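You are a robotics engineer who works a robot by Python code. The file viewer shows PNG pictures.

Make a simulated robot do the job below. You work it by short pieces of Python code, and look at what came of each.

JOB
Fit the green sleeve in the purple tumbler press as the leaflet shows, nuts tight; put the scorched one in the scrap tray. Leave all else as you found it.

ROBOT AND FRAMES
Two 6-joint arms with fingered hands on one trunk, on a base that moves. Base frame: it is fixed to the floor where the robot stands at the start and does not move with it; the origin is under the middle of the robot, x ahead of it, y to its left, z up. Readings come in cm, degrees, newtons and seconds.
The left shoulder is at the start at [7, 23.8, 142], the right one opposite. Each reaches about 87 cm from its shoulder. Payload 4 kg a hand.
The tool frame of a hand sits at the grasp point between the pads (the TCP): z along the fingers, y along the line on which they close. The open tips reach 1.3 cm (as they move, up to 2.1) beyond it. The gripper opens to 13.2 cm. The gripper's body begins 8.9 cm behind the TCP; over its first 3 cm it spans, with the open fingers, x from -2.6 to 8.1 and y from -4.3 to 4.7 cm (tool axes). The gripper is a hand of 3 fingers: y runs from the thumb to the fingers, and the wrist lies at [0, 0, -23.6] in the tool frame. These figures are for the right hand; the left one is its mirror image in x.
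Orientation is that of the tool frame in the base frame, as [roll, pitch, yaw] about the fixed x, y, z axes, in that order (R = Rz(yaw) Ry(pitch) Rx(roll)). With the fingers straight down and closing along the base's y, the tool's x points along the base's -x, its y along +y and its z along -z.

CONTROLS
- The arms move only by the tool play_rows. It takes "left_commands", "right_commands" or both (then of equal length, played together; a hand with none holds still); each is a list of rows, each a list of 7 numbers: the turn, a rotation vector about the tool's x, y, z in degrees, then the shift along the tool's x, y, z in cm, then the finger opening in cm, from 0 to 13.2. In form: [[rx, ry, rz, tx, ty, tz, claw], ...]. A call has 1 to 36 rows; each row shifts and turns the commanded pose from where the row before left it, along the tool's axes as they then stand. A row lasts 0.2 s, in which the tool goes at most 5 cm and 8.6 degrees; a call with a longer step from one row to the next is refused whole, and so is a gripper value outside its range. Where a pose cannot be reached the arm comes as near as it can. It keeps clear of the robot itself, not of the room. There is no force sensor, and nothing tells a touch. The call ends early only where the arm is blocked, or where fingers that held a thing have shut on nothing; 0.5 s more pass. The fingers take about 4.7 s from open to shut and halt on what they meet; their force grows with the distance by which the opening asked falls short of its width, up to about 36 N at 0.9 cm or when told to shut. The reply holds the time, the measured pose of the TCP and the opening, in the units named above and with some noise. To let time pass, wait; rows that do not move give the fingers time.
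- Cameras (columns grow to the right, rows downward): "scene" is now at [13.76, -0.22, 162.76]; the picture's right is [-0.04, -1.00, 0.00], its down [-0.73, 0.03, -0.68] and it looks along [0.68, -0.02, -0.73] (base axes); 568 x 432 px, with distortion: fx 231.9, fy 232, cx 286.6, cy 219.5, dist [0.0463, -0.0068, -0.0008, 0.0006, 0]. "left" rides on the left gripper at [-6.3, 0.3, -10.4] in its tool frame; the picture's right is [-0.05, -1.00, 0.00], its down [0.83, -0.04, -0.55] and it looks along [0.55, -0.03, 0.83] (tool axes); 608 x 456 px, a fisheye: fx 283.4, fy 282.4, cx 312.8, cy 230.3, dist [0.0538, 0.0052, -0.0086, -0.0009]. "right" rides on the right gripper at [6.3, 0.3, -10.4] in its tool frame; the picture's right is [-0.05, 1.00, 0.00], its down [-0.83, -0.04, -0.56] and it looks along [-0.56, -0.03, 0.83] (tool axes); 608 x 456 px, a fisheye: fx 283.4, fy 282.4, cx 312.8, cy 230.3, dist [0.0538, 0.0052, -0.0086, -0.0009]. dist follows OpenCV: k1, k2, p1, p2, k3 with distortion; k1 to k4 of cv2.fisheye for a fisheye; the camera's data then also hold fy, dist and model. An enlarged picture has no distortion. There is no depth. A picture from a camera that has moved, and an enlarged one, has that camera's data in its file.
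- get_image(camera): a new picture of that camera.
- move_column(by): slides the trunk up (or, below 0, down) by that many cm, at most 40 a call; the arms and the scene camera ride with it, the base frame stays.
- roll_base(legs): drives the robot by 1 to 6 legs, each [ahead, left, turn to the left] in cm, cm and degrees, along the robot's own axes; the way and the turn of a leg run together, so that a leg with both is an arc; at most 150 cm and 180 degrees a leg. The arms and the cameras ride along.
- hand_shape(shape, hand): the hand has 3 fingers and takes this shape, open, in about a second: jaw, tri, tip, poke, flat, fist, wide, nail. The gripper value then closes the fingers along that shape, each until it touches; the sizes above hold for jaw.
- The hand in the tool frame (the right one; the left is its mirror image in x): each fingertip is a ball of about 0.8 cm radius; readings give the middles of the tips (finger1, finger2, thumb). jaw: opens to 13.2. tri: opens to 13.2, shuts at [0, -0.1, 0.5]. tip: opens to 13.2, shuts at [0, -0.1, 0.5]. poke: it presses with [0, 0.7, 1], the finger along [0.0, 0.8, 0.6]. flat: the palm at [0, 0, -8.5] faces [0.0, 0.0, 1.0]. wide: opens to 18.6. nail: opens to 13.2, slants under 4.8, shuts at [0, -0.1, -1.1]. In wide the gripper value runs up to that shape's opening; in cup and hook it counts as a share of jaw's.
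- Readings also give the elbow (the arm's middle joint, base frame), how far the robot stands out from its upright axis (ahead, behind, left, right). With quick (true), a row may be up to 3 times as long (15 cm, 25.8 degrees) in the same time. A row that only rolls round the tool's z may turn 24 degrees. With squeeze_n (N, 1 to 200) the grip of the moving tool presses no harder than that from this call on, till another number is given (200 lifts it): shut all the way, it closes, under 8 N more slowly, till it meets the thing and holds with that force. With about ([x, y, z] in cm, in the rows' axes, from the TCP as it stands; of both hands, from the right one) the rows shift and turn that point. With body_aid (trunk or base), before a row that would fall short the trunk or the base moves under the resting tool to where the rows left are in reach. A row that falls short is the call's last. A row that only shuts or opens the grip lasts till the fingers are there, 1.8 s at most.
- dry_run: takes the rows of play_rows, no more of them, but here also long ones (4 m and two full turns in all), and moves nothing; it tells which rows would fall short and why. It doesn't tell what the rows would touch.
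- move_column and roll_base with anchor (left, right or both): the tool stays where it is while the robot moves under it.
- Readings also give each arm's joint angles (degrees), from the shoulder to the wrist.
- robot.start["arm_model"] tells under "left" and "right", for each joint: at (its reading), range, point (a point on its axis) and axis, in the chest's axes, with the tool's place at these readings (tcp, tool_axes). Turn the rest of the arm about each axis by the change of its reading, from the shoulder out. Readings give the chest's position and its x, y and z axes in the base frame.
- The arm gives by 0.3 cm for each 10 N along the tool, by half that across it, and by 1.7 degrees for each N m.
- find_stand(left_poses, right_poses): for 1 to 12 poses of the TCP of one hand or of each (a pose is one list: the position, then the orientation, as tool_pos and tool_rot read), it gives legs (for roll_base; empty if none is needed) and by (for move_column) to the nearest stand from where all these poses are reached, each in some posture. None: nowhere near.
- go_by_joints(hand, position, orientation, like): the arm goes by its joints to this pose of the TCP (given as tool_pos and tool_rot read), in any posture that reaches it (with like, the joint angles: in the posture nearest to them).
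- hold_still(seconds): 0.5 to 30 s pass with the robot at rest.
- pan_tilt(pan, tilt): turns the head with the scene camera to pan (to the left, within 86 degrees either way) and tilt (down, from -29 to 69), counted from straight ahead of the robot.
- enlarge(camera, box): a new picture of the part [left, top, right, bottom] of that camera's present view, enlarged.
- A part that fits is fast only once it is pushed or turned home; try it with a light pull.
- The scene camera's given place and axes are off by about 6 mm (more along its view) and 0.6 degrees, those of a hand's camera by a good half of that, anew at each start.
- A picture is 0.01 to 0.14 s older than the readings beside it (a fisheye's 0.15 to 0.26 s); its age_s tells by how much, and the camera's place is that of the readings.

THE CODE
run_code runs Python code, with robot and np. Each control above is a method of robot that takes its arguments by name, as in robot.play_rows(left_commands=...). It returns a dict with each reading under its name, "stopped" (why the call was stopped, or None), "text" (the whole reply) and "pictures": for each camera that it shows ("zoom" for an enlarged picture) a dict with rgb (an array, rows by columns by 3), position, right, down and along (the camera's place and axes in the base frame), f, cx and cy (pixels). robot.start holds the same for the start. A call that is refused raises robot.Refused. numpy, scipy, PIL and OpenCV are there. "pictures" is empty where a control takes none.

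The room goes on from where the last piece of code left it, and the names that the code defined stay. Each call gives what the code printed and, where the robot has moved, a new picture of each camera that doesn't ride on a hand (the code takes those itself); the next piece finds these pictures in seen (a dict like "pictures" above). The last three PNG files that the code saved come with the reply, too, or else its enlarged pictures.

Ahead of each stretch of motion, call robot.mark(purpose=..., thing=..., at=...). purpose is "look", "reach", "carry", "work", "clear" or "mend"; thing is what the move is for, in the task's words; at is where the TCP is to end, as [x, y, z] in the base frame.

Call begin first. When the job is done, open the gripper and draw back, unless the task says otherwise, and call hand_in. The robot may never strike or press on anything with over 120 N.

Request:
begin()

```text
The code runs in /workdir/runs/start0.
t: 0.0
left_tool_pos: [42.91, 29.05, 97.47]
left_tool_rot: [179.9, -0.1, -179.9]
left_opening: 13.19
left_shape: jaw
left_fingertips: [[-1.19, 7.47, 0.45], [1.17, 7.38, 0.49], [-0.01, -7.46, 0.39]]
left_joint angles: [5.0, 12.0, 0.0, 109.6, 13.1, -114.0, 94.4]
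left_elbow: [13.04, 30.31, 110.91]
right_tool_pos: [53.15, -17.51, 96.19]
right_tool_rot: [-180.0, -0.2, 180.0]
right_opening: 13.22
right_shape: jaw
right_fingertips: [[1.27, 7.43, 0.48], [-1.2, 7.41, 0.49], [-0.01, -7.56, 0.41]]
right_joint angles: [22.4, -9.5, 0.0, 83.9, -9.2, -106.4, -89.0]
right_elbow: [21.94, -18.52, 113.72]
trunk travel left (down, up): [-86.5, 7.5]
robot x, y, heading: [0.06, 0.07, -0.2]
stands out: [56.9, 23.5, 37.2, 30.0]
chest position: [0.35, 0.1, 141.93]
chest axes: [[1.0, 0.0, -0.0023], [0.0, 1.0, -0.0005], [0.0023, 0.0005, 1.0]]
head pan, tilt: [-2.1, 46.7]
at 0 s; pictures: scene
```

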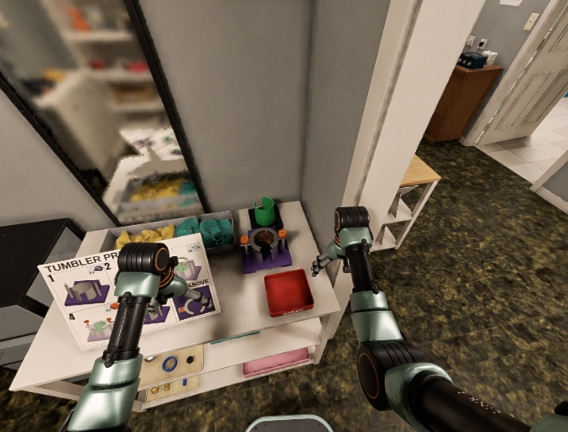

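```python
from PIL import Image
import cv2, json
def save(p,name): Image.fromarray(p['rgb']).save(name)
print(robot.start.keys())
print(robot.start['arm_model'])
r=robot.enlarge(camera='scene',box=[30,220,230,370]); save(r['pictures']['zoom'],'a.png'); print(r['text'], r['pictures']['zoom']['rgb'].shape)
r=robot.enlarge(camera='scene',box=[210,185,330,280]); save(r['pictures']['zoom'],'b.png'); print({k:v for k,v in r['pictures']['zoom'].items() if k!='rgb'})
r=robot.get_image(camera='left'); save(r['pictures']['left'],'c.png'); print({k:v for k,v in r['pictures']['left'].items() if k!='rgb'})
```

```text
dict_keys(['stopped', 'text', 't', 'left_tool_pos', 'left_tool_rot', 'left_opening', 'left_shape', 'left_fingertips', 'left_joint angles', 'left_elbow', 'right_tool_pos', 'right_tool_rot', 'right_opening', 'right_shape', 'right_fingertips', 'right_joint angles', 'right_elbow', 'trunk travel left (down, up)', 'robot x, y, heading', 'stands out', 'chest position', 'chest axes', 'head pan, tilt', 'pictures', 'arm_model'])
{'left': {'at': [4.96, 12.03, 0.0, 109.62, 13.15, -114.04, 94.4], 'range': [[-66.0, 170.0], [-23.0, 147.0], [0.0, 0.0], [2.0, 144.0], [-164.0, 164.0], [-115.0, 115.0], [-172.0, 172.0]], 'point': [[6.67, 16.72, 0.07], [6.67, 23.7, 0.07], [7.5, 25.71, -9.3], [12.43, 30.4, -30.89], [22.85, 30.28, -29.4], [42.35, 28.77, -20.59], [42.37, 28.77, -26.09]], 'axis': [[0.0, -1.0, -0.0005], [0.9961, 0.0, 0.0888], [0.0, 0.0, 0.0], [0.0185, -0.9779, -0.208], [-0.909, 0.0702, -0.4108], [-0.0767, -0.9971, -0.0007], [-0.0037, -0.0004, 1.0]], 'slides': [False, False, False, False, False, False, False], 'tcp': [42.44, 28.78, -44.22], 'tool_axes': [[-1.0, 0.0, -0.0037], [0.0, 1.0, 0.0004], [0.0037, 0.0004, -1.0]]}, 'right': {'at': [22.42, -9.5, 0.0, 83.94, -9.16, -106.37,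 -88.95], 'range': [[-66.0, 170.0], [-23.0, 147.0], [0.0, 0.0], [2.0, 144.0], [-164.0, 164.0], [-115.0, 115.0], [-172.0, 172.0]], 'point': [[6.67, -16.85, 0.05], [6.67, -23.83, 0.05], [10.31, -22.24, -8.71], [21.56, -18.53, -28.0], [32.07, -17.86, -27.95], [52.62, -17.49, -21.83], [52.64, -17.49, -27.33]], 'axis': [[0.0, -1.0, -0.0005], [-0.9235, 0.0002, -0.3836], [0.0, 0.0, 0.0], [0.0633, -0.9862, -0.1529], [0.9583, 0.0173, 0.2853], [0.0182, -0.9998, -0.0004], [0.0036, 0.0005, -1.0]], 'slides': [False, False, False, False, False, False, False], 'tcp': [52.71, -17.48, -45.46], 'tool_axes': [[-1.0, 0.0001, -0.0036], [0.0001, 1.0, 0.0005], [0.0036, 0.0005, -1.0]]}}
2.95 times; it has an f, cx and cy of its own (434, 568, 3)
{'position': array([ 13.76,  -0.22, 162.76]), 'right': array([-3.590e-02, -9.994e-01,  5.000e-04]), 'down': array([-0.7295,  0.0258, -0.6835]), 'along': array([ 0.683 , -0.0249, -0.7299]), 'f': 1062.0, 'cx': 359.4, 'cy': 157.7, 'age_s': 0.029}
{'position': array([ 49.23,  29.32, 107.86]), 'right': array([ 0.052 , -0.9986,  0.0012]), 'down': array([-0.8304, -0.0426,  0.5556]), 'along': array([-0.5547, -0.0299, -0.8315]), 'f': 283.4, 'cx': 312.8, 'cy': 230.3, 'fy': 282.4, 'dist': array([ 0.0538,  0.0052, -0.0086, -0.0009]), 'model': 'fisheye', 'age_s': 0.217}
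at 0 s; pictures: a.png, b.png, c.png
```

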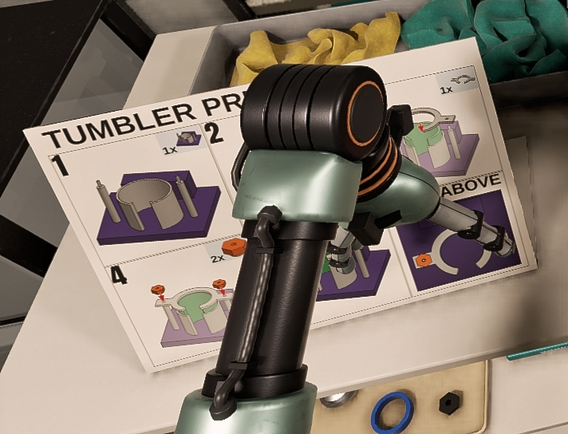

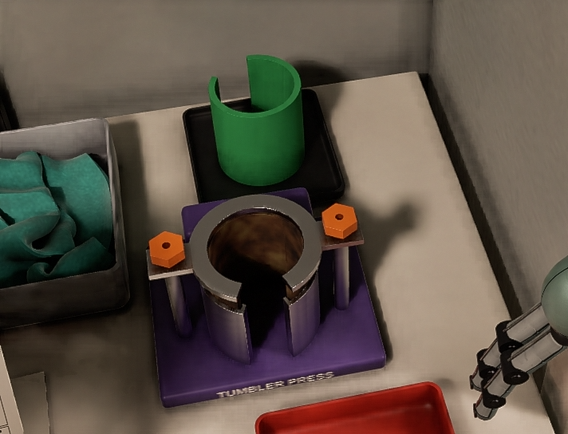

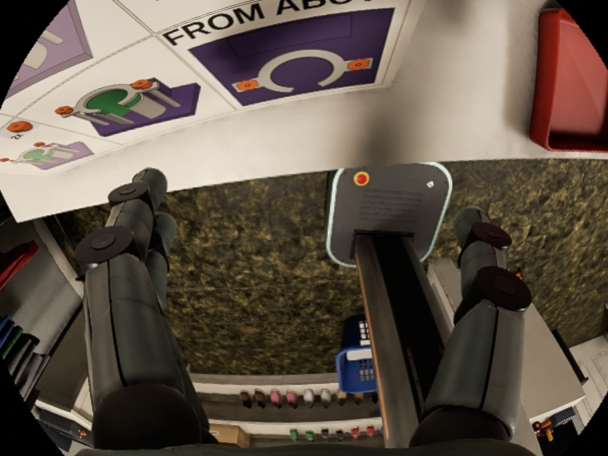

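```python
r=robot.enlarge(camera='scene',box=[232,215,302,280]); save(r['pictures']['zoom'],'a.png'); print(r['text'], r['pictures']['zoom']['rgb'].shape)
r=robot.enlarge(camera='left',box=[150,0,420,140]); save(r['pictures']['zoom'],'b.png'); print({k:v for k,v in r['pictures']['zoom'].items() if k!='rgb'})
r=robot.get_image(camera='right'); save(r['pictures']['right'],'c.png'); print({k:v for k,v in r['pictures']['right'].items() if k!='rgb'})
R0=r['pictures']['right']
```

```text
6.70 times; it has an f, cx and cy of its own (434, 568, 3)
{'position': array([ 49.23,  29.32, 107.86]), 'right': array([ 0.052 , -0.9986,  0.0012]), 'down': array([-0.8304, -0.0426,  0.5556]), 'along': array([-0.5547, -0.0299, -0.8315]), 'f': 465.9, 'cx': 377.8, 'cy': 649.0, 'age_s': 0.217}
{'position': array([ 46.86, -17.14, 106.56]), 'right': array([ 5.360e-02,  9.985e-01, -2.000e-04]), 'down': array([ 0.8314, -0.0445,  0.5538]), 'along': array([ 0.5531, -0.0298, -0.8326]), 'f': 283.4, 'cx': 312.8, 'cy': 230.3, 'fy': 282.4, 'dist': array([ 0.0538,  0.0052, -0.0086, -0.0009]), 'model': 'fisheye', 'age_s': 0.186}
at 0 s; pictures: a.png, b.png, c.png
```

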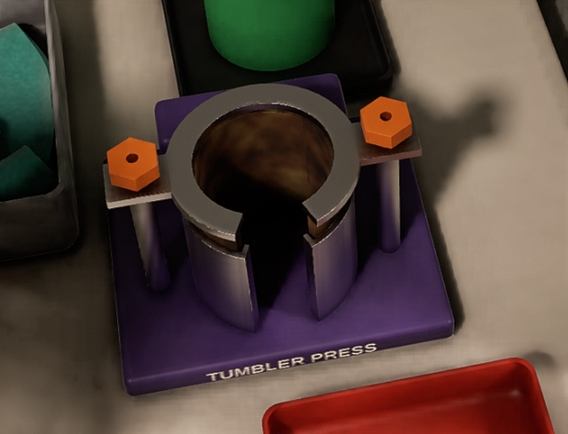

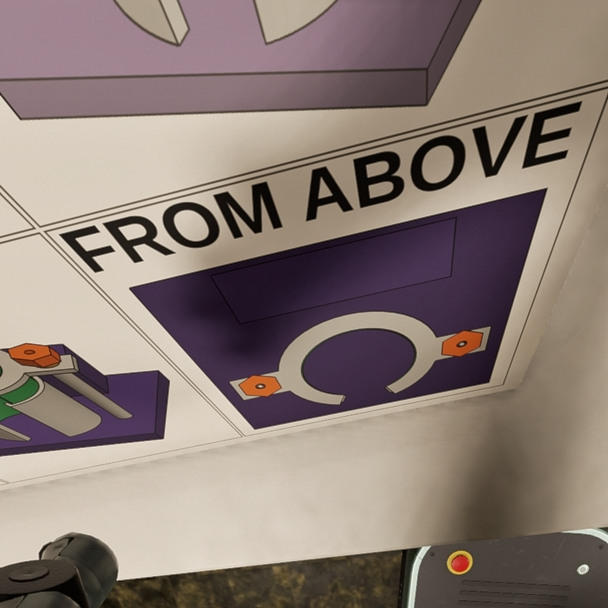

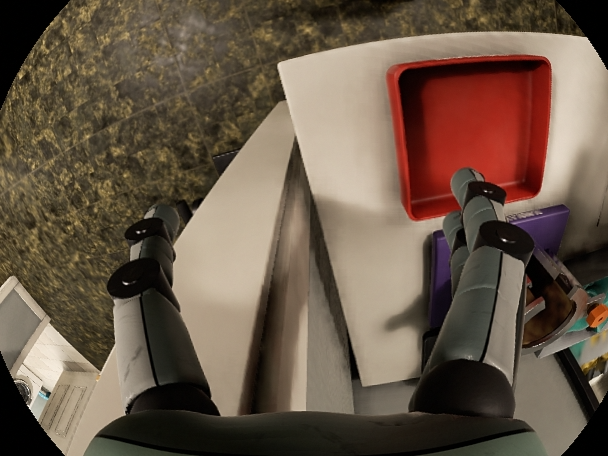

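```python
r=robot.enlarge(camera='scene',box=[40,255,125,345]); save(r['pictures']['zoom'],'a.png')
r=robot.enlarge(camera='scene',box=[140,228,225,325]); save(r['pictures']['zoom'],'b.png')
r=robot.enlarge(camera='left',box=[0,0,220,180]); save(r['pictures']['zoom'],'c.png')
```

```text
at 0 s; pictures: a.png, b.png, c.png
```

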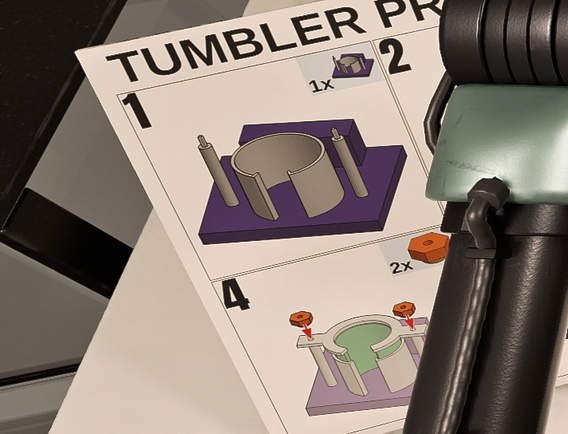

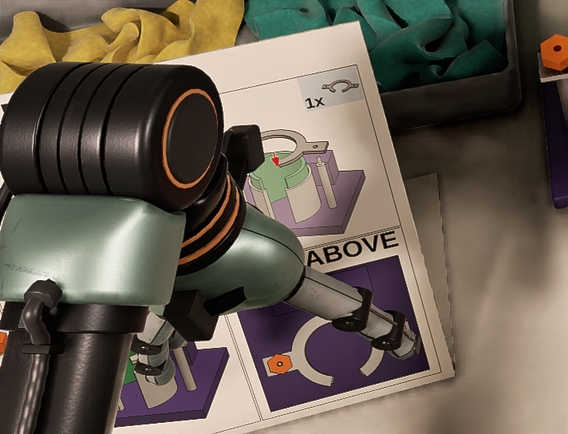

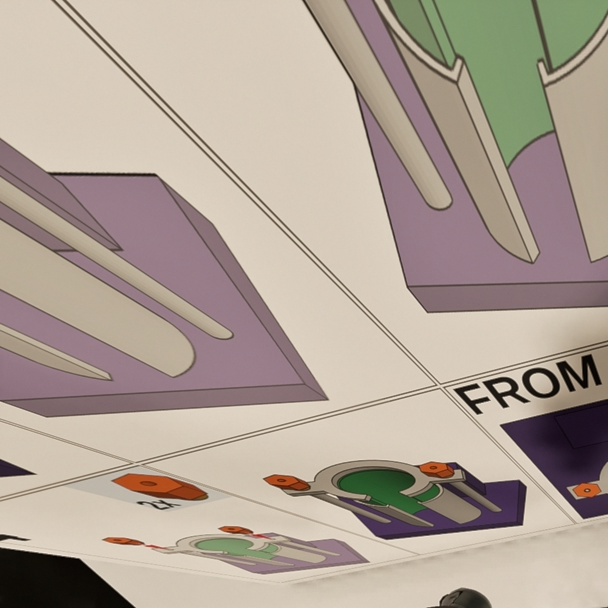

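```python
from scipy.spatial.transform import Rotation as Rot
from scipy.optimize import least_squares
def camR(p): return np.stack([p['right'],p['down'],p['along']],1).astype(float)
def ray(p,u,v):
    fx=p['f']; fy=p.get('fy',fx)
    K=np.array([[fx,0,p['cx']],[0,fy,p['cy']],[0,0,1.]])
    pt=np.array([[[u,v]]],float)
    if 'dist' in p and p['dist'] is not None:
        if p.get('model')=='fisheye': q=cv2.fisheye.undistortPoints(pt,K,np.array(p['dist'],float))[0,0]
        else: q=cv2.undistortPoints(pt,K,np.array(p['dist'],float))[0,0]
    else: q=np.array([(u-p['cx'])/fx,(v-p['cy'])/fy])
    d=camR(p)@np.array([q[0],q[1],1.]); return np.array(p['position'],float), d/np.linalg.norm(d)
def proj(p,X):
    X=np.atleast_2d(np.array(X,float)); c=(X-np.array(p['position']))@np.linalg.inv(camR(p)).T
    fx=p['f']; fy=p.get('fy',fx)
    K=np.array([[fx,0,p['cx']],[0,fy,p['cy']],[0,0,1.]])
    if 'dist' in p and p['dist'] is not None:
        if p.get('model')=='fisheye': return cv2.fisheye.projectPoints(c[None],np.zeros(3),np.zeros(3),K,np.array(p['dist'],float))[0][0]
        return cv2.projectPoints(c,np.zeros(3),np.zeros(3),K,np.array(p['dist'],float))[0][:,0]
    return np.stack([c[:,0]/c[:,2]*fx+p['cx'],c[:,1]/c[:,2]*fy+p['cy']],1)
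def onz(p,u,v,z):
    o,d=ray(p,u,v); return o+d*(z-o[2])/d[2]
def tri(*obs):
    A=np.zeros((3,3));b=np.zeros(3);rs=[]
    for p,u,v in obs:
        o,d=ray(p,u,v);M=np.eye(3)-np.outer(d,d);A+=M;b+=M@o;rs.append((o,M))
    X=np.linalg.solve(A,b); return X,[round(float(np.linalg.norm(M@(X-o))),2) for o,M in rs]
def zoom(cam,box,name=None):
    p=robot.enlarge(camera=cam,box=[int(b) for b in box])['pictures']['zoom']
    if name: save(p,name)
    return p
def pic(cam,name=None):
    p=robot.get_image(camera=cam)['pictures'][cam]
    if name: save(p,name)
    return p
np.set_printoptions(precision=2,suppress=True)
S0=pic('scene'); print({k:v for k,v in S0.items() if k!='rgb'})
Z1=zoom('scene',[250,250,350,330],'a.png')
Z2=zoom('right',[370,30,590,240],'b.png')
Z3=zoom('right',[470,190,608,380],'c.png')
```

```text
{'position': array([ 13.76,  -0.22, 162.76]), 'right': array([-0.04, -1.  ,  0.  ]), 'down': array([-0.73,  0.03, -0.68]), 'along': array([ 0.68, -0.02, -0.73]), 'f': 231.9, 'cx': 286.6, 'cy': 219.5, 'fy': 232.0, 'dist': array([ 0.05, -0.01, -0.  ,  0.  ,  0.  ]), 'model': 'radial', 'age_s': 0.029}
at 0 s; pictures: a.png, b.png, c.png
```

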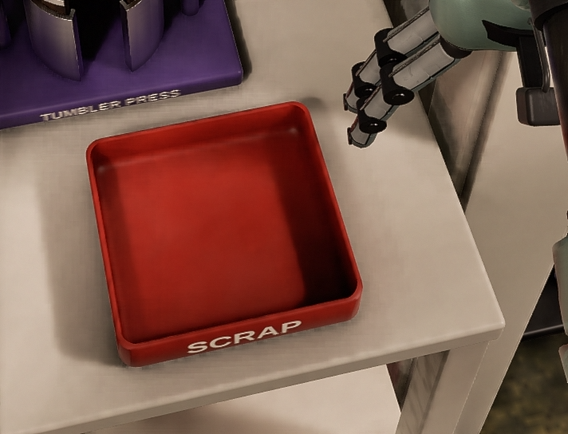

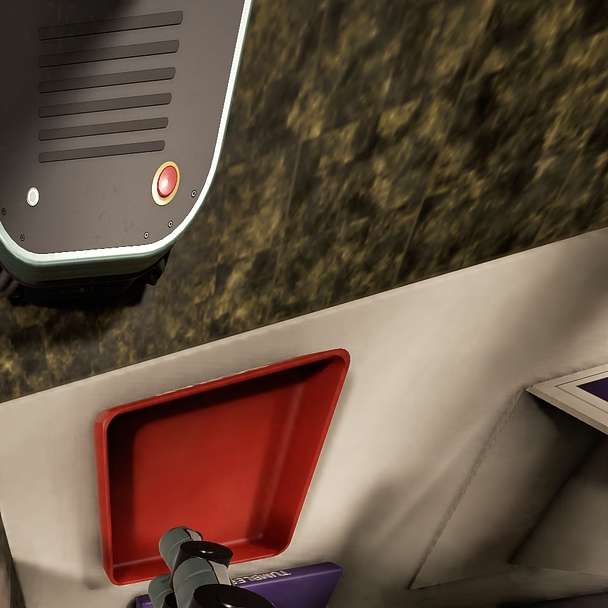

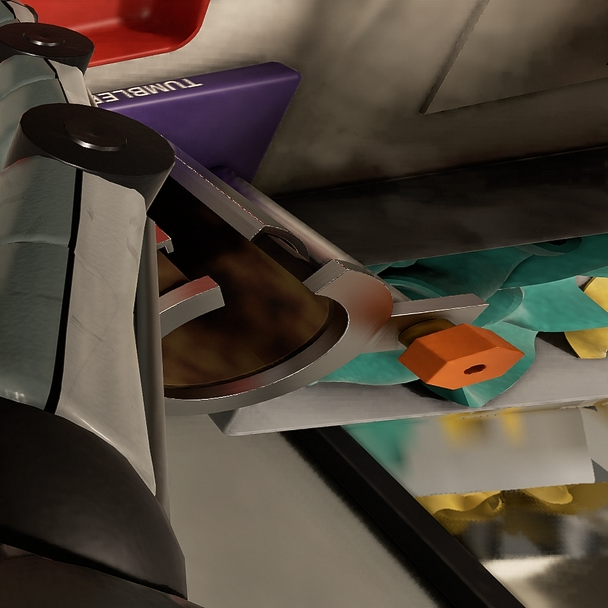

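```python
ZP=zoom('scene',[232,215,302,280])
print('nutL',tri((ZP,133,157),(Z3,475,369)))
print('press FL top',tri((ZP,126,382),(Z3,298,72)))
print('table corner',tri((Z1,504,322),(R0,279,63)))
print('tray near right rim',tri((Z1,360,290),(R0,390,68)))
print('tray near left rim',tri((Z1,118,345),(R0,549,58)))
print('tray far right rim',tri((Z1,306,103),(R0,409,218)))
print('tray far left rim',tri((Z1,88,143),(R0,539,196)))
print('ring tip L inner',tri((ZP,243,213),(Z3,312,291)))
print('ring tip R inner',tri((ZP,303,203),(Z3,222,303)))
```

```text
nutL (array([68.28, 13.51, 94.68]), [0.03, 0.03])
press FL top (array([61.69, 15.01, 81.9 ]), [0.01, 0.01])
table corner (array([ 46.7 , -20.35,  80.11]), [0.29, 0.29])
tray near right rim (array([ 47.54, -11.1 ,  83.47]), [0.15, 0.15])
tray near left rim (array([44.75,  4.4 , 83.27]), [0.04, 0.04])
tray far right rim (array([60.96, -8.67, 84.07]), [0.07, 0.07])
tray far left rim (array([58.75,  6.67, 83.72]), [0.11, 0.11])
ring tip L inner (array([65.59,  7.44, 92.78]), [0.04, 0.04])
ring tip R inner (array([66.12,  4.12, 92.83]), [0.05, 0.05])
at 0 s; pictures: 015_zoom.png
```

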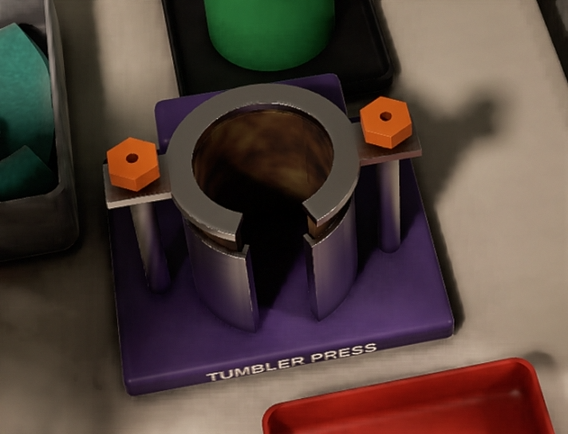

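```python
for n,u,v,z in [('nutL',133,157,94.7),('nutR',385,116,94.7),('ring back outer',258,85,92.8),('ring left outer',166,160,92.8),('ring right outer',360,150,92.8),('ring in left',192,163,92.8),('ring in right',334,152,92.8),('ring in back',260,105,92.8),
 ('tabL front',106,202,92.8),('tabL back',103,163,92.8),('tabR front',422,150,92.8),('base FR',454,322,82),('base FL',126,382,82),('box back L',157,101,88),('box back R',337,73,88),
 ('nL1',108,150,94.7),('nL2',129,137,94.7),('nL3',154,144,94.7),('nL4',158,165,94.7),('nL5',136,178,94.7),('nL6',110,171,94.7),
 ('nR1',360,108,94.7),('nR2',379,96,94.7),('nR3',405,103,94.7),('nR4',411,124,94.7),('nR5',392,137,94.7),('nR6',365,129,94.7)]:
    print(n,onz(ZP,u,v,z))
ZG=zoom('scene',[232,185,302,240],'a.png')
ZW=zoom('scene',[200,170,380,340],'b.png')
```

```text
nutL [68.3 13.5 94.7]
nutR [70.78 -0.6  94.7 ]
ring back outer [75.05  6.91 92.8 ]
ring left outer [69.53 11.98 92.8 ]
ring right outer [69.87  0.88 92.8 ]
ring in left [69.26 10.48 92.8 ]
ring in right [69.78  2.38 92.8 ]
ring in back [73.47  6.74 92.8 ]
tabL front [66.66 15.11 92.8 ]
tabL back [69.44 15.56 92.8 ]
tabR front [69.74 -2.68 92.8 ]
base FR [65.03 -4.48 82.  ]
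base FL [61.61 14.99 82.  ]
box back L [78.13 13.73 88.  ]
box back R [80.09  2.36 88.  ]
nL1 [68.85 14.94 94.7 ]
nL2 [69.75 13.85 94.7 ]
nL3 [69.19 12.41 94.7 ]
nL4 [67.68 12.07 94.7 ]
nL5 [66.81 13.21 94.7 ]
nL6 [67.35 14.69 94.7 ]
nR1 [71.42  0.82 94.7 ]
nR2 [72.29 -0.29 94.7 ]
nR3 [71.71 -1.77 94.7 ]
nR4 [70.13 -2.06 94.7 ]
nR5 [69.22 -0.96 94.7 ]
nR6 [69.86  0.55 94.7 ]
at 0 s; pictures: a.png, b.png
```

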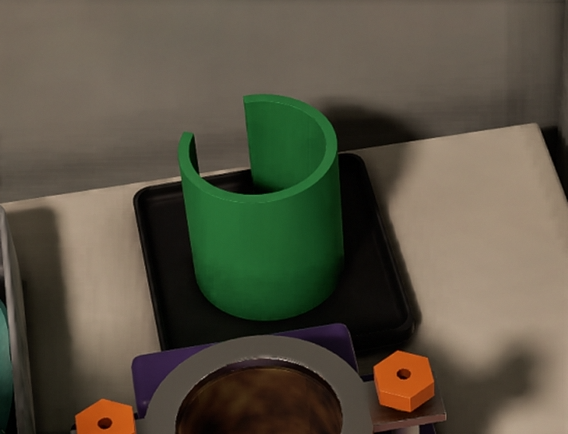

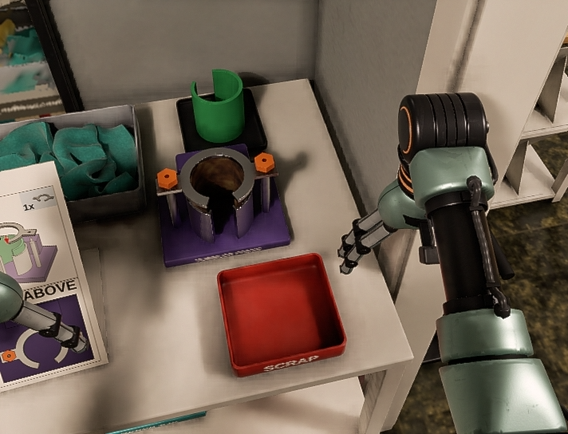

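```python
for n,u,v,z in [('table back right',540,124,80),('table back',0,203,80),('black tray BL',135,190,81),('black BR',360,152,81),('black FR',415,328,81),('sleeve bottom front',272,320,80.4),('sl bottom left',193,268,80.4),('sl bottom right',344,255,80.4)]:
    print(n,onz(ZG,u,v,z))
for z in (89,90,90.5,91):
    P=np.array([onz(ZG,u,v,z) for u,v in [(184,132),(178,155),(195,185),(255,203),(315,183),(337,145),(318,110),(280,96),(245,96)]])
    f=least_squares(lambda q:np.hypot(P[:,0]-q[0],P[:,1]-q[1])-q[2],[85,6,4]); print(z,f.x,np.abs(f.fun).max(),[np.degrees(np.arctan2(p[1]-f.x[1],p[0]-f.x[0])) for p in (P[0],P[-1])])
for n,u,v,z in [('table front L',0,440,80),('table FR',412,358,80),('leaflet stand R far',100,249,80),('leaflet br',108,363,80),('bin FR bottom',145,208,80),('wall bottom',396,310,80)]:
    print(n,onz(ZW,u,v,z))
def P6(p,yaw): return [float(p[0]),float(p[1]),float(p[2]),180,0,float((yaw+180+180)%360-180)]
for hand in ('left','right'):
  for n,p in [('nutL',[68.3,13.5,94.5]),('nutR',[70.8,-0.6,94.5]),('green',[85,6,89]),('tray',[53,-2,89])]:
    r=robot.find_stand(**{hand+'_poses':[P6(p,10)]}); print(hand,n,r['text'])
```

```text
table back right [104.53 -10.35  80.  ]
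table back [98.25 24.84 80.  ]
black tray BL [98.11 16.08 81.  ]
black BR [101.15   1.69  81.  ]
black FR [85.75 -1.47 81.  ]
sleeve bottom front [87.22  7.1  80.4 ]
sl bottom left [91.69 12.09 80.4 ]
sl bottom right [92.47  2.77 80.4 ]
89 [93.23  7.53  4.67] 0.0466041490459288 [np.float64(71.61370035816815), np.float64(11.334551791783717)]
90 [92.15  7.42  4.61] 0.045972314095942934 [np.float64(71.61370035838334), np.float64(11.334551790734833)]
90.5 [91.62  7.37  4.58] 0.0456563966783925 [np.float64(71.61370035833325), np.float64(11.334551789156603)]
91 [91.08  7.32  4.55] 0.045340479224299735 [np.float64(71.61370035825134), np.float64(11.334551788337684)]
table front L [37.88 33.97 80.  ]
table FR [ 46.44 -20.48  80.  ]
leaflet stand R far [65.58 25.86 80.  ]
leaflet br [47.26 21.76 80.  ]
bin FR bottom [73.3 19.6 80. ]
wall bottom [ 53.61 -19.49  80.  ]
left nutL legs: [[15.0, -7.5, 0.0]]
by: 0.0
left nutR legs: [[7.5, -15.0, 0.0], [0.0, 0.0, -30.0]]
by: 0.0
left green legs: [[30.0, -45.0, 0.0], [0.0, 0.0, -15.0]]
by: -20.0
left tray legs: [[0.0, 0.0, -30.0]]
by: 0.0
right nutL legs: [[7.5, 15.0, 0.0], [0.0, 0.0, 30.0]]
by: 0.0
right nutR legs: [[7.5, 15.0, 0.0], [0.0, 0.0, 30.0]]
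by: 0.0
right green legs: [[7.5, 0.0, 0.0], [0.0, 0.0, 60.0]]
by: -30.0
right tray legs: [[0.0, 7.5, 0.0], [0.0, 0.0, 15.0]]
by: 0.0
at 0 s; pictures: scene
```

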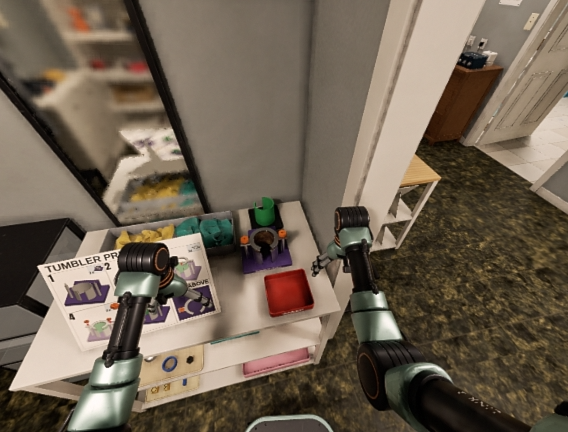

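```python
L0=pic('left')
print('button',tri((L0,361,178),(Z2,167,181)))
print('white',tri((L0,430,184),(Z2,33,197)))
ZB=zoom('left',[300,140,480,300],'a.png')
ZB2=zoom('scene',[200,340,380,432],'b.png')
ZD=zoom('right',[130,40,400,430],'c.png')
```

```text
button (array([14.53, 12.01, 24.67]), [0.11, 0.11])
white (array([ 14.73, -11.82,  24.83]), [0.2, 0.2])
at 0 s; pictures: a.png, b.png, c.png
```

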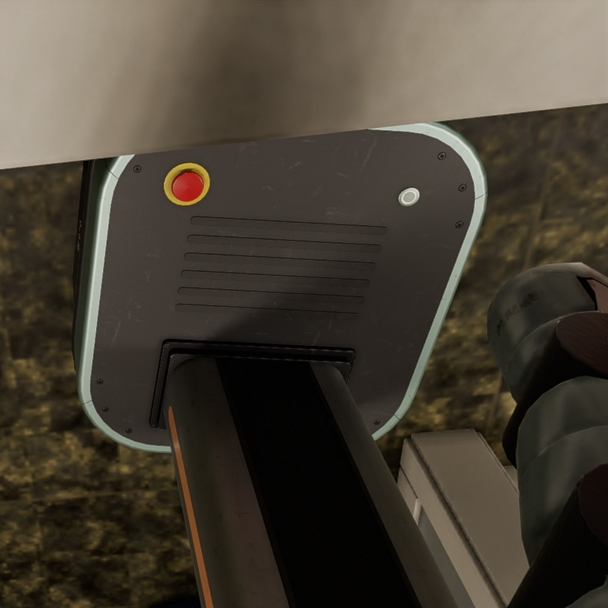

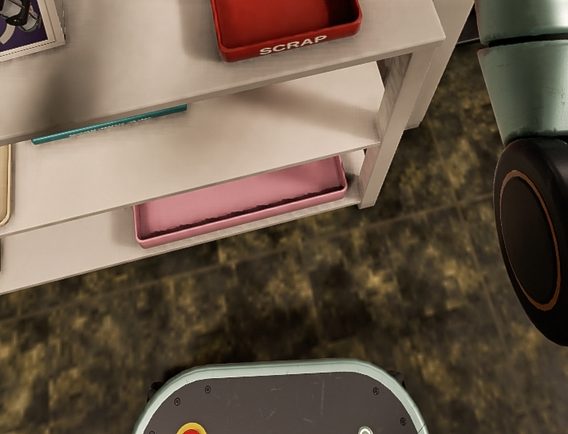

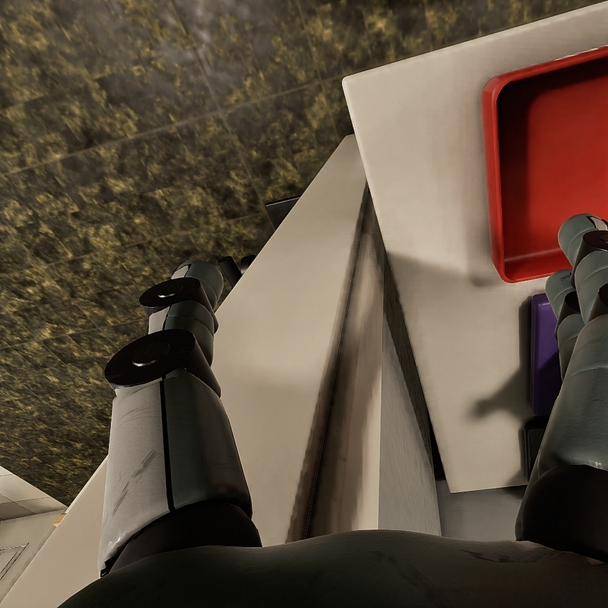

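```python
for u,v in [(290,360),(350,358),(380,365),(400,382),(415,405),(190,368),(160,388),(140,420)]: print('base',onz(ZB2,u,v,23))
for u,v in [(403,375),(152,385)]: print('wheel',onz(ZB2,u,v,8))
for u,v in [(487,200),(450,310),(410,405),(78,395),(100,190)]: print('baseL',onz(ZB,u,v,23))
for u,v in [(83,165),(73,340)]: print('baseL low',onz(ZB,u,v,12))
print('leg',onz(ZB2,373,206,0),'frame foot',onz(ZB2,419,126,0),onz(ZD,346,136,0),onz(ZD,355,134,0))
for u,v in [(300,200),(250,275),(365,190),(290,440),(385,330)]: print('frame ray',ray(ZD,u,v)[1], np.degrees(np.arctan2(*ray(ZD,u,v)[1][1::-1])))
for u,v in [(485,0),(400,190),(420,0),(352,190),(392,0),(345,180)]: print('scene ray az',np.degrees(np.arctan2(*ray(S0,u,v)[1][1::-1])))
print('leaflet br',tri((S0,220,311),(L0,392,118)))
for z in (95,98,100,102): print('leaflet top',z,onz(S0,200,233,z),onz(S0,38,266,z))
AM=robot.start['arm_model']
def fk(hand,q,pts=False):
    m=AM[hand]; R=np.eye(3); t=np.zeros(3); out=[]
    for i in range(7):
        p=np.array(m['point'][i]); a=np.array(m['axis'][i])
        out.append(R@p+t)
        if np.linalg.norm(a)<.5: continue
        Ri=Rot.from_rotvec(a/np.linalg.norm(a)*np.radians(q[i]-m['at'][i])).as_matrix()
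        t=t+R@(p-Ri@p); R=R@Ri
    X=R@np.array(m['tcp'])+t; A=R@np.array(m['tool_axes']).T
    return (X,A,out) if pts else (X,A)
def Rz(d): return Rot.from_euler('z',d,degrees=True).as_matrix()
DOWN=np.diag([-1.,1,-1])
def Rdown(yaw): return Rz(yaw)@DOWN
def ik(hand,p,R,stand,q0=None):
    x,y,h,cz=stand; C=Rz(h); o=np.array([x,y,cz])+C@np.array([.3,0,0])
    pc=C.T@(np.array(p)-o); Rc=C.T@R
    idx=[0,1,3,4,5,6]; rg=np.array(AM[hand]['range'])[idx].astype(float); rg[5]=[-500,500]
    q0=np.array(AM[hand]['at'] if q0 is None else q0,float)
    def f(v):
        q=np.zeros(7); q[idx]=v; X,A=fk(hand,q)
        return np.r_[X-pc, 20*Rot.from_matrix(A@Rc.T).as_rotvec()]
    s=least_squares(f,np.clip(q0[idx],rg[:,0]+.1,rg[:,1]-.1),bounds=(rg[:,0],rg[:,1]))
    q=np.zeros(7); q[idx]=s.x
    el=C@fk(hand,q,True)[2][3]+o
    return q,float(np.linalg.norm(s.fun)),el
print(fk('right',[0,0,0,2,0,0,0],True))
```

```text
base [22.92 -3.01 23.  ]
base [ 22.83 -11.77  23.  ]
base [ 21.89 -16.04  23.  ]
base [ 19.91 -18.65  23.  ]
base [ 17.37 -20.39  23.  ]
base [22.54 11.5  23.  ]
base [20.49 15.69 23.  ]
base [17.19 18.25 23.  ]
wheel [ 21.41 -21.24   8.  ]
wheel [21.62 18.69  8.  ]
baseL [ 13.55 -21.65  23.  ]
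baseL [ -0.56 -22.18  23.  ]
baseL [-14.88 -21.68  23.  ]
baseL [-15.45  20.88  23.  ]
baseL [12.54 20.67 23.  ]
baseL low [10.9 21.9 12. ]
baseL low [-14.41  21.21  12.  ]
leg [ 46.57 -20.43   0.  ] frame foot [ 60.35 -31.59   0.  ] [ 60.81 -30.02   0.  ] [ 60.42 -27.29   0.  ]
frame ray [ 0.28 -0.26 -0.92] -43.3195786228525
frame ray [ 0.44 -0.41 -0.8 ] -42.73370330721864
frame ray [ 0.27 -0.08 -0.96] -16.07935701598573
frame ray [ 0.8  -0.3  -0.51] -20.81316569580746
frame ray [ 0.64 -0.04 -0.77] -3.543315528086599
scene ray az -33.26038706161563
scene ray az -34.0119549686911
scene ray az -24.307907334420612
scene ray az -21.963761967258908
scene ray az -19.99586834233031
scene ray az -19.325783525063844
leaflet br (array([45.56, 21.7 , 83.68]), [0.78, 0.78])
leaflet top 95 [71.34 30.39 95.  ] [59.24 79.1  95.  ]
leaflet top 98 [68.79 29.04 98.  ] [57.22 75.59 98.  ]
leaflet top 100 [ 67.09  28.13 100.  ] [ 55.88  73.25 100.  ]
leaflet top 102 [ 65.39  27.23 102.  ] [ 54.54  70.91 102.  ]
(array([  8.81, -23.8 , -87.25]), array([[ 0.  ,  1.  ,  0.04],
       [ 1.  , -0.  ,  0.  ],
       [ 0.  ,  0.04, -1.  ]]), [array([  6.67, -16.85,   0.05]), array([  6.67, -23.83,   0.05]), array([  6.7 , -23.83,  -9.57]), array([  9.74, -23.82, -32.  ]), array([  7.12, -23.81, -42.2 ]), array([  7.92, -23.8 , -63.63]), array([  8.13, -23.8 , -69.13])])
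at 0 s; pictures: none, as the robot has not moved
```

```python
T=Rz(10)
def UV(u,v,z): return T@np.array([u,v,z])
def toUV(p): return T.T@np.array(p)
tg={'nutL':[68.3,13.5,95],'nutR':[70.8,-.6,95],'pressHi':[69.5,6.5,105],'green':[91.6,7.4,90],'greenHi':[91.6,7.4,104],'tray':[53,-2.2,90],'trayHi':[53,-2.2,100],'ringpark':UV(53,5,81.5),'ringparkHi':UV(53,5,98),'nutpark':UV(66,-20,82),'nutpark2':UV(66,9,82)}
q0=[40,0,0,70,0,-100,-90]
for ht in (0,20,30,40,50,60):
  a=np.radians(ht); ext=max(21.5*np.cos(a)+20.5*np.sin(a),23.5)
  uc=42.3-ext-3
  for vc in (5,12,20):
    for cz in (125,132,138):
      c=UV(uc,vc,0); st=(c[0],c[1],ht+10,cz)
      res={n:ik('right',p,Rdown(ht+10),st,q0) for n,p in tg.items()}
      print(ht,round(uc,1),vc,cz,{n:round(r[1],1) for n,r in res.items() if r[1]>.05},'green elbow',round(res['green'][0][3]),'min elbow z',round(min(r[2][2] for r in res.values())))
```

```text
: 1.7, 'trayHi': 5.6, 'ringpark': 4.2, 'ringparkHi': 9.1, 'nutpark2': 2.3} green elbow 11 min elbow z 100
0 15.8 12 138 {'pressHi': 3.7, 'green': 6.3, 'greenHi': 3.7, 'trayHi': 3.4, 'ringpark': 2.7, 'ringparkHi': 6.5, 'nutpark2': 0.8} green elbow 11 min elbow z 106
0 15.8 20 125 {'nutL': 5.2, 'nutR': 4.4, 'pressHi': 9.4, 'green': 3.9, 'greenHi': 3.3, 'tray': 1.1, 'trayHi': 1.7, 'ringpark': 0.9, 'ringparkHi': 9.7} green elbow 11 min elbow z 95
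0 15.8 20 132 {'nutL': 1.7, 'nutR': 1.1, 'pressHi': 7.2, 'green': 5.0, 'greenHi': 3.3, 'trayHi': 1.3, 'ringparkHi': 5.7} green elbow 11 min elbow z 102
0 15.8 20 138 {'pressHi': 4.3, 'green': 6.3, 'greenHi': 3.8, 'trayHi': 0.7, 'ringparkHi': 2.2} green elbow 11 min elbow z 107
20 12.1 5 125 {'nutL': 6.2, 'nutR': 3.1, 'pressHi': 7.6, 'green': 1.4, 'greenHi': 0.8, 'tray': 1.0, 'trayHi': 1.4, 'ringpark': 1.2, 'ringparkHi': 9.9} green elbow 11 min elbow z 95
20 12.1 5 132 {'nutL': 2.3, 'nutR': 1.0, 'pressHi': 6.1, 'green': 2.5, 'greenHi': 0.8, 'trayHi': 1.1, 'ringparkHi': 5.9} green elbow 11 min elbow z 102
20 12.1 5 138 {'pressHi': 4.2, 'green': 3.8, 'greenHi': 1.3, 'trayHi': 0.8, 'ringparkHi': 2.4} green elbow 11 min elbow z 107
20 12.1 12 125 {'nutL': 5.3, 'nutR': 0.7, 'pressHi': 5.1, 'green': 1.2, 'greenHi': 0.6, 'tray': 1.1, 'trayHi': 2.3, 'ringpark': 0.5, 'ringparkHi': 8.6} green elbow 11 min elbow z 94
20 12.1 12 132 {'nutL': 2.5, 'pressHi': 3.7, 'green': 2.3, 'greenHi': 0.6, 'trayHi': 1.7, 'ringparkHi': 4.5} green elbow 11 min elbow z 100
20 12.1 12 138 {'pressHi': 2.4, 'green': 3.6, 'greenHi': 1.1, 'trayHi': 0.4, 'ringparkHi': 1.9} green elbow 11 min elbow z 106
20 12.1 20 125 {'nutL': 2.8, 'pressHi': 2.3, 'green': 1.6, 'greenHi': 0.9, 'tray': 5.4, 'trayHi': 6.9, 'ringparkHi': 2.1} green elbow 11 min elbow z 94
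20 12.1 20 132 {'nutL': 0.9, 'pressHi': 1.0, 'green': 2.6, 'greenHi': 1.0, 'tray': 3.2, 'trayHi': 6.1, 'ringparkHi': 1.9} green elbow 11 min elbow z 101
20 12.1 20 138 {'green': 4.0, 'greenHi': 1.5, 'tray': 0.5, 'trayHi': 4.6, 'ringparkHi': 1.1} green elbow 11 min elbow z 107
30 10.4 5 125 {'nutL': 4.4, 'pressHi': 3.6, 'green': 0.2, 'tray': 1.5, 'trayHi': 2.7, 'ringpark': 0.7, 'ringparkHi': 8.4} green elbow 11 min elbow z 93
30 10.4 5 132 {'nutL': 2.0, 'pressHi': 2.5, 'green': 1.3, 'trayHi': 2.0, 'ringparkHi': 4.5} green elbow 11 min elbow z 100
30 10.4 5 138 {'pressHi': 1.3, 'green': 2.6, 'greenHi': 0.1, 'trayHi': 0.8, 'ringparkHi': 2.2} green elbow 11 min elbow z 106
30 10.4 12 125 {'nutL': 2.0, 'nutR': 1.2, 'pressHi': 0.8, 'green': 0.2, 'tray': 5.7, 'trayHi': 7.1, 'ringpark': 0.2, 'ringparkHi': 2.5, 'nutpark': 2.1} green elbow 11 min elbow z 94
30 10.4 12 132 {'nutL': 0.3, 'green': 1.3, 'tray': 3.5, 'trayHi': 6.3, 'ringparkHi': 2.2} green elbow 11 min elbow z 101
30 10.4 12 138 {'green': 2.6, 'greenHi': 0.1, 'tray': 0.7, 'trayHi': 4.9, 'ringparkHi': 1.4} green elbow 11 min elbow z 107
30 10.4 20 125 {'nutR': 3.9, 'pressHi': 1.8, 'green': 0.8, 'greenHi': 0.2, 'tray': 10.2, 'trayHi': 12.2, 'ringparkHi': 1.6, 'nutpark': 3.7} green elbow 11 min elbow z 98
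30 10.4 20 132 {'nutR': 2.5, 'pressHi': 1.8, 'green': 1.9, 'greenHi': 0.3, 'tray': 7.6, 'trayHi': 11.0, 'ringparkHi': 0.7, 'nutpark': 0.1} green elbow 11 min elbow z 103
30 10.4 20 138 {'nutR': 0.5, 'pressHi': 1.1, 'green': 3.2, 'greenHi': 0.7, 'tray': 4.5, 'trayHi': 9.2} green elbow 11 min elbow z 108
40 9.7 5 125 {'nutL': 0.6, 'nutR': 4.0, 'pressHi': 0.6, 'tray': 6.0, 'trayHi': 7.6, 'ringpark': 0.1, 'ringparkHi': 2.2, 'nutpark': 4.9} green elbow 37 min elbow z 94
40 9.7 5 132 {'nutR': 2.6, 'pressHi': 0.7, 'tray': 3.8, 'trayHi': 6.7, 'ringparkHi': 2.0, 'nutpark': 1.2} green elbow 11 min elbow z 101
40 9.7 5 138 {'nutR': 0.6, 'green': 1.4, 'tray': 1.1, 'trayHi': 5.2, 'ringparkHi': 1.2} green elbow 11 min elbow z 107
40 9.7 12 125 {'nutL': 0.3, 'nutR': 7.0, 'pressHi': 4.3, 'tray': 10.2, 'trayHi': 12.2, 'ringparkHi': 1.5, 'nutpark': 6.8} green elbow 34 min elbow z 99
40 9.7 12 132 {'nutR': 5.4, 'pressHi': 4.3, 'green': 0.3, 'tray': 7.7, 'trayHi': 11.0, 'ringparkHi': 0.5, 'nutpark': 2.9} green elbow 11 min elbow z 104
40 9.7 12 138 {'nutR': 3.3, 'pressHi': 3.5, 'green': 1.6, 'tray': 4.6, 'trayHi': 9.2} green elbow 11 min elbow z 109
40 9.7 20 125 {'nutL': 4.4, 'nutR': 9.0, 'pressHi': 7.8, 'green': 0.1, 'tray': 14.6, 'trayHi': 17.4, 'ringpark': 2.5, 'ringparkHi': 6.5, 'nutpark': 7.1} green elbow 11 min elbow z 111
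40 9.7 20 132 {'nutL': 2.9, 'nutR': 7.4, 'pressHi': 7.7, 'green': 1.1, 'tray': 11.6, 'trayHi': 15.6, 'ringparkHi': 5.5, 'nutpark': 3.3} green elbow 11 min elbow z 110
40 9.7 20 138 {'nutL': 0.9, 'nutR': 5.1, 'pressHi': 6.7, 'green': 2.5, 'tray': 8.1, 'trayHi': 13.4, 'ringparkHi': 3.8} green elbow 11 min elbow z 113
50 9.8 5 125 {'nutL': 2.7, 'nutR': 10.2, 'pressHi': 7.2, 'tray': 10.1, 'trayHi': 12.7, 'ringparkHi': 2.0, 'nutpark': 9.7} green elbow 50 min elbow z 102
50 9.8 5 132 {'nutL': 1.3, 'nutR': 8.4, 'pressHi': 7.0, 'tray': 7.4, 'trayHi': 11.1, 'ringparkHi': 0.8, 'nutpark': 5.4} green elbow 39 min elbow z 106
50 9.8 5 138 {'nutR': 6.1, 'pressHi': 6.1, 'tray': 4.5, 'trayHi': 9.0, 'nutpark': 0.7} green elbow 11 min elbow z 110
50 9.8 12 125 {'nutL': 6.6, 'nutR': 12.5, 'pressHi': 10.9, 'tray': 13.6, 'trayHi': 17.1, 'ringpark': 2.1, 'ringparkHi': 6.4, 'nutpark': 10.0} green elbow 45 min elbow z 115
50 9.8 12 132 {'nutL': 5.1, 'nutR': 10.5, 'pressHi': 10.6, 'tray': 10.7, 'trayHi': 14.9, 'ringparkHi': 5.1, 'nutpark': 6.0} green elbow 33 min elbow z 113
50 9.8 12 138 {'nutL': 2.9, 'nutR': 8.0, 'pressHi': 9.5, 'green': 0.6, 'tray': 7.8, 'trayHi': 12.3, 'ringparkHi': 3.4, 'nutpark': 1.7} green elbow 11 min elbow z 114
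50 9.8 20 125 {'nutL': 10.5, 'nutR': 12.4, 'pressHi': 13.8, 'tray': 17.3, 'trayHi': 21.7, 'ringpark': 6.3, 'ringparkHi': 11.4, 'nutpark': 8.4, 'nutpark2': 4.1} green elbow 31 min elbow z 117
50 9.8 20 132 {'nutL': 8.7, 'nutR': 10.6, 'pressHi': 13.3, 'green': 0.4, 'tray': 14.5, 'trayHi': 18.5, 'ringpark': 2.5, 'ringparkHi': 9.8, 'nutpark': 5.1, 'nutpark2': 0.5} green elbow 11 min elbow z 123
50 9.8 20 138 {'nutL': 6.3, 'nutR': 8.2, 'pressHi': 11.9, 'green': 1.8, 'tray': 11.3, 'trayHi': 16.2, 'ringparkHi': 7.8, 'nutpark': 1.3} green elbow 11 min elbow z 122
60 10.8 5 125 {'nutL': 9.1, 'nutR': 15.9, 'pressHi': 14.3, 'green': 1.2, 'greenHi': 2.4, 'tray': 13.2, 'trayHi': 17.4, 'ringpark': 2.0, 'ringparkHi': 6.7, 'nutpark': 12.5, 'nutpark2': 1.4} green elbow 51 min elbow z 120
60 10.8 5 132 {'nutL': 7.4, 'nutR': 13.5, 'pressHi': 13.7, 'greenHi': 2.3, 'tray': 9.9, 'trayHi': 14.7, 'ringparkHi': 5.3, 'nutpark': 8.4} green elbow 51 min elbow z 118
60 10.8 5 138 {'nutL': 5.1, 'nutR': 10.7, 'pressHi': 12.3, 'greenHi': 1.4, 'tray': 7.5, 'trayHi': 11.6, 'ringparkHi': 3.3, 'nutpark': 4.1} green elbow 38 min elbow z 117
60 10.8 12 125 {'nutL': 13.0, 'nutR': 15.3, 'pressHi': 17.6, 'green': 1.6, 'greenHi': 2.8, 'tray': 16.0, 'trayHi': 21.2, 'ringpark': 5.3, 'ringparkHi': 11.2, 'nutpark': 11.3, 'nutpark2': 5.3} green elbow 39 min elbow z 118
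60 10.8 12 132 {'nutL': 11.0, 'nutR': 13.3, 'pressHi': 16.6, 'greenHi': 2.6, 'tray': 13.5, 'trayHi': 17.5, 'ringpark': 1.9, 'ringparkHi': 9.2, 'nutpark': 8.0, 'nutpark2': 1.6} green elbow 43 min elbow z 123
60 10.8 12 138 {'nutL': 8.4, 'nutR': 10.8, 'pressHi': 15.0, 'greenHi': 1.8, 'tray': 11.0, 'trayHi': 14.8, 'ringparkHi': 6.8, 'nutpark': 4.2} green elbow 25 min elbow z 125
60 10.8 20 125 {'nutL': 16.0, 'nutR': 12.5, 'pressHi': 16.2, 'green': 0.8, 'greenHi': 1.8, 'tray': 20.1, 'trayHi': 24.2, 'ringpark': 9.0, 'ringparkHi': 16.0, 'nutpark': 8.7, 'nutpark2': 9.3} green elbow 27 min elbow z 116
60 10.8 20 132 {'nutL': 13.6, 'nutR': 11.3, 'pressHi': 15.6, 'greenHi': 1.7, 'tray': 17.5, 'trayHi': 21.1, 'ringpark': 5.8, 'ringparkHi': 13.3, 'nutpark': 6.0, 'nutpark2': 5.1} green elbow 20 min elbow z 123
60 10.8 20 138 {'nutL': 10.8, 'nutR': 9.4, 'pressHi': 14.4, 'green': 1.2, 'greenHi': 1.0, 'tray': 14.4, 'trayHi': 19.1, 'ringpark': 2.4, 'ringparkHi': 10.3, 'nutpark': 2.8, 'nutpark2': 0.4} green elbow 11 min elbow z 126
at 0 s; pictures: none, as the robot has not moved
```

```python
# fast position IK (right arm; left by mirror)
_q4=np.linspace(11,144,1331); _W=[];_F=[];
SH=np.array([6.67,-23.83,0.05])
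for a in _q4:
    X,A,o=fk('right',[0,0,0,a,0,0,0],True); _W.append(o[5]-SH); _F.append(A[:,2])
_W=np.array(_W);_F=np.array(_F);_D=np.linalg.norm(_W,axis=1); _E=o[3]-SH
def fik(p,zdir,stand,hand='right'):
    x,y,h,cz=stand; C=Rz(h); o=np.array([x,y,cz])+C@np.array([.3,0,0])
    zdir=np.array(zdir,float); w=C.T@(np.array(p)-23.63*zdir-o); zc=C.T@zdir
    m=np.array([1,1,1.]) if hand=='right' else np.array([1,-1,1.])
    w=w*m-SH; zc=zc*m; d=np.linalg.norm(w)
    if d>_D.max() or d<_D.min(): return None
    i=np.argmin(np.abs(_D-d)); W=_W[i]
    s=w[1]/W[2]
    if abs(s)>1: return None
    q2=np.arcsin(s); R2=Rot.from_rotvec([-q2,0,0]).as_matrix(); W2=R2@W
    q1=np.arctan2(w[0],-w[2])-np.arctan2(W2[0],-W2[2]); R1=Rot.from_rotvec([0,-q1,0]).as_matrix()
    F=R1@R2@_F[i]
    return dict(q1=np.degrees(q1),q2=np.degrees(q2),q4=_q4[i],pitch=np.degrees(np.arccos(F@zc)),elbow=o+C@((SH+R1@R2@_E)*m),slack=_D.max()-d)
print(fik([53.15,-17.5,96.2],[0,0,-1],(0,0,0,141.9)))
def ok(r): return r is not None and r['q2']>-22 and r['pitch']<113.5 and r['slack']>.3
def rng(p,st):
    g=[cz for cz in range(110,150) if ok(fik(p,[0,0,-1],(*st,cz)))]
    return f'{g[0]}-{g[-1]}' if g else '---'
tg['pressHi']=[69.5,6.5,103]; tg['greenHi']=[91.6,7.4,103]
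print(list(tg))
for ht in (20,30,35,40,45,50):
  a=np.radians(ht); ext=max(21.5*np.cos(a)+20.5*np.sin(a),23.5)
  uc=42.3-ext-3
  for vc in (-10,-5,0,5,10):
      c=UV(uc,vc,0); st=(c[0],c[1],ht+10)
      print(ht,round(uc,1),vc,' '.join(rng(p,st) for p in tg.values()))
```

```text
{'q1': np.float64(22.761973909784064), 'q2': np.float64(-9.39212911686915), 'q4': np.float64(83.0), 'pitch': np.float64(105.98745391377149), 'elbow': array([ 22.03, -18.59, 113.98]), 'slack': np.float64(12.286419101871495)}
['nutL', 'nutR', 'pressHi', 'green', 'greenHi', 'tray', 'trayHi', 'ringpark', 'ringparkHi', 'nutpark', 'nutpark2']
20 12.1 -10 131-149 137-149 143-149 --- --- 141-149 --- --- --- 126-149 ---
20 12.1 -5 134-149 138-149 145-149 --- --- 135-149 145-149 149-149 --- 125-149 131-142
20 12.1 0 136-149 138-149 146-149 --- --- 136-149 146-149 142-149 --- 122-149 121-146
20 12.1 5 137-149 136-149 146-149 --- --- 134-149 144-149 133-149 --- 113-149 123-149
20 12.1 10 138-149 133-149 145-149 --- --- 125-149 135-149 127-149 143-149 110-149 125-149
30 10.4 -10 134-149 138-149 145-149 --- --- 136-149 146-149 140-149 --- 123-149 119-141
30 10.4 -5 136-149 136-149 146-149 --- --- 136-149 146-149 133-149 --- 111-149 122-146
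30 10.4 0 137-149 132-149 145-149 --- --- 122-149 132-149 126-149 142-149 117-149 124-149
30 10.4 5 137-149 121-149 142-149 110-120 120-133 131-149 141-149 128-149 144-149 125-149 126-149
30 10.4 10 136-149 128-149 135-149 110-121 120-134 138-149 148-149 128-149 144-149 129-149 126-149
35 9.9 -10 136-149 136-149 145-149 --- --- 136-149 146-149 131-149 147-149 110-149 121-144
35 9.9 -5 137-149 132-149 145-149 110-119 121-132 132-149 142-149 126-149 142-149 118-149 124-148
35 9.9 0 137-149 118-149 142-149 110-124 116-137 129-149 139-149 127-149 144-149 126-149 125-149
35 9.9 5 136-149 131-149 134-149 110-126 114-139 137-149 147-149 128-149 144-149 130-149 126-149
35 9.9 10 131-149 138-149 119-149 110-126 114-139 142-149 --- 126-149 142-149 133-149 125-149
40 9.7 -10 137-149 131-149 145-149 110-121 119-134 134-149 144-149 126-149 142-149 119-149 123-146
40 9.7 -5 137-149 117-149 142-149 110-127 121-140 125-149 135-149 127-149 144-149 127-149 125-149
40 9.7 0 136-149 133-149 132-149 111-130 124-143 135-149 145-149 128-149 144-149 131-149 126-149
40 9.7 5 130-149 140-149 117-149 111-130 124-143 140-149 --- 127-149 143-149 134-149 125-149
40 9.7 10 115-149 144-149 146-149 110-130 123-143 144-149 --- 113-149 129-149 136-149 122-149
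45 9.6 -10 137-149 115-149 142-149 111-129 124-142 125-149 135-149 127-149 144-149 127-149 124-149
45 9.6 -5 135-149 135-149 131-149 113-132 126-145 133-149 143-149 128-149 144-149 132-149 125-149
45 9.6 0 130-149 141-149 138-149 113-134 126-147 139-149 149-149 127-149 144-149 135-149 125-149
45 9.6 5 113-149 145-149 147-149 113-134 126-147 143-149 --- 119-149 135-149 137-149 122-149
45 9.6 10 136-149 148-149 --- 111-133 124-146 146-149 --- 122-149 139-149 138-149 110-149
50 9.8 -10 135-149 136-149 130-149 114-134 127-147 130-149 140-149 128-149 144-149 133-149 125-149
50 9.8 -5 129-149 142-149 139-149 114-136 127-149 138-149 148-149 127-149 144-149 136-149 125-149
50 9.8 0 112-149 146-149 148-149 113-137 126-149 142-149 --- 124-149 140-149 138-149 122-149
50 9.8 5 137-149 149-149 --- 111-137 124-149 145-149 --- 120-149 136-149 139-149 110-149
50 9.8 10 143-149 --- --- 110-135 122-148 147-149 --- 128-149 144-149 140-149 122-149
at 0 s; pictures: none, as the robot has not moved
```

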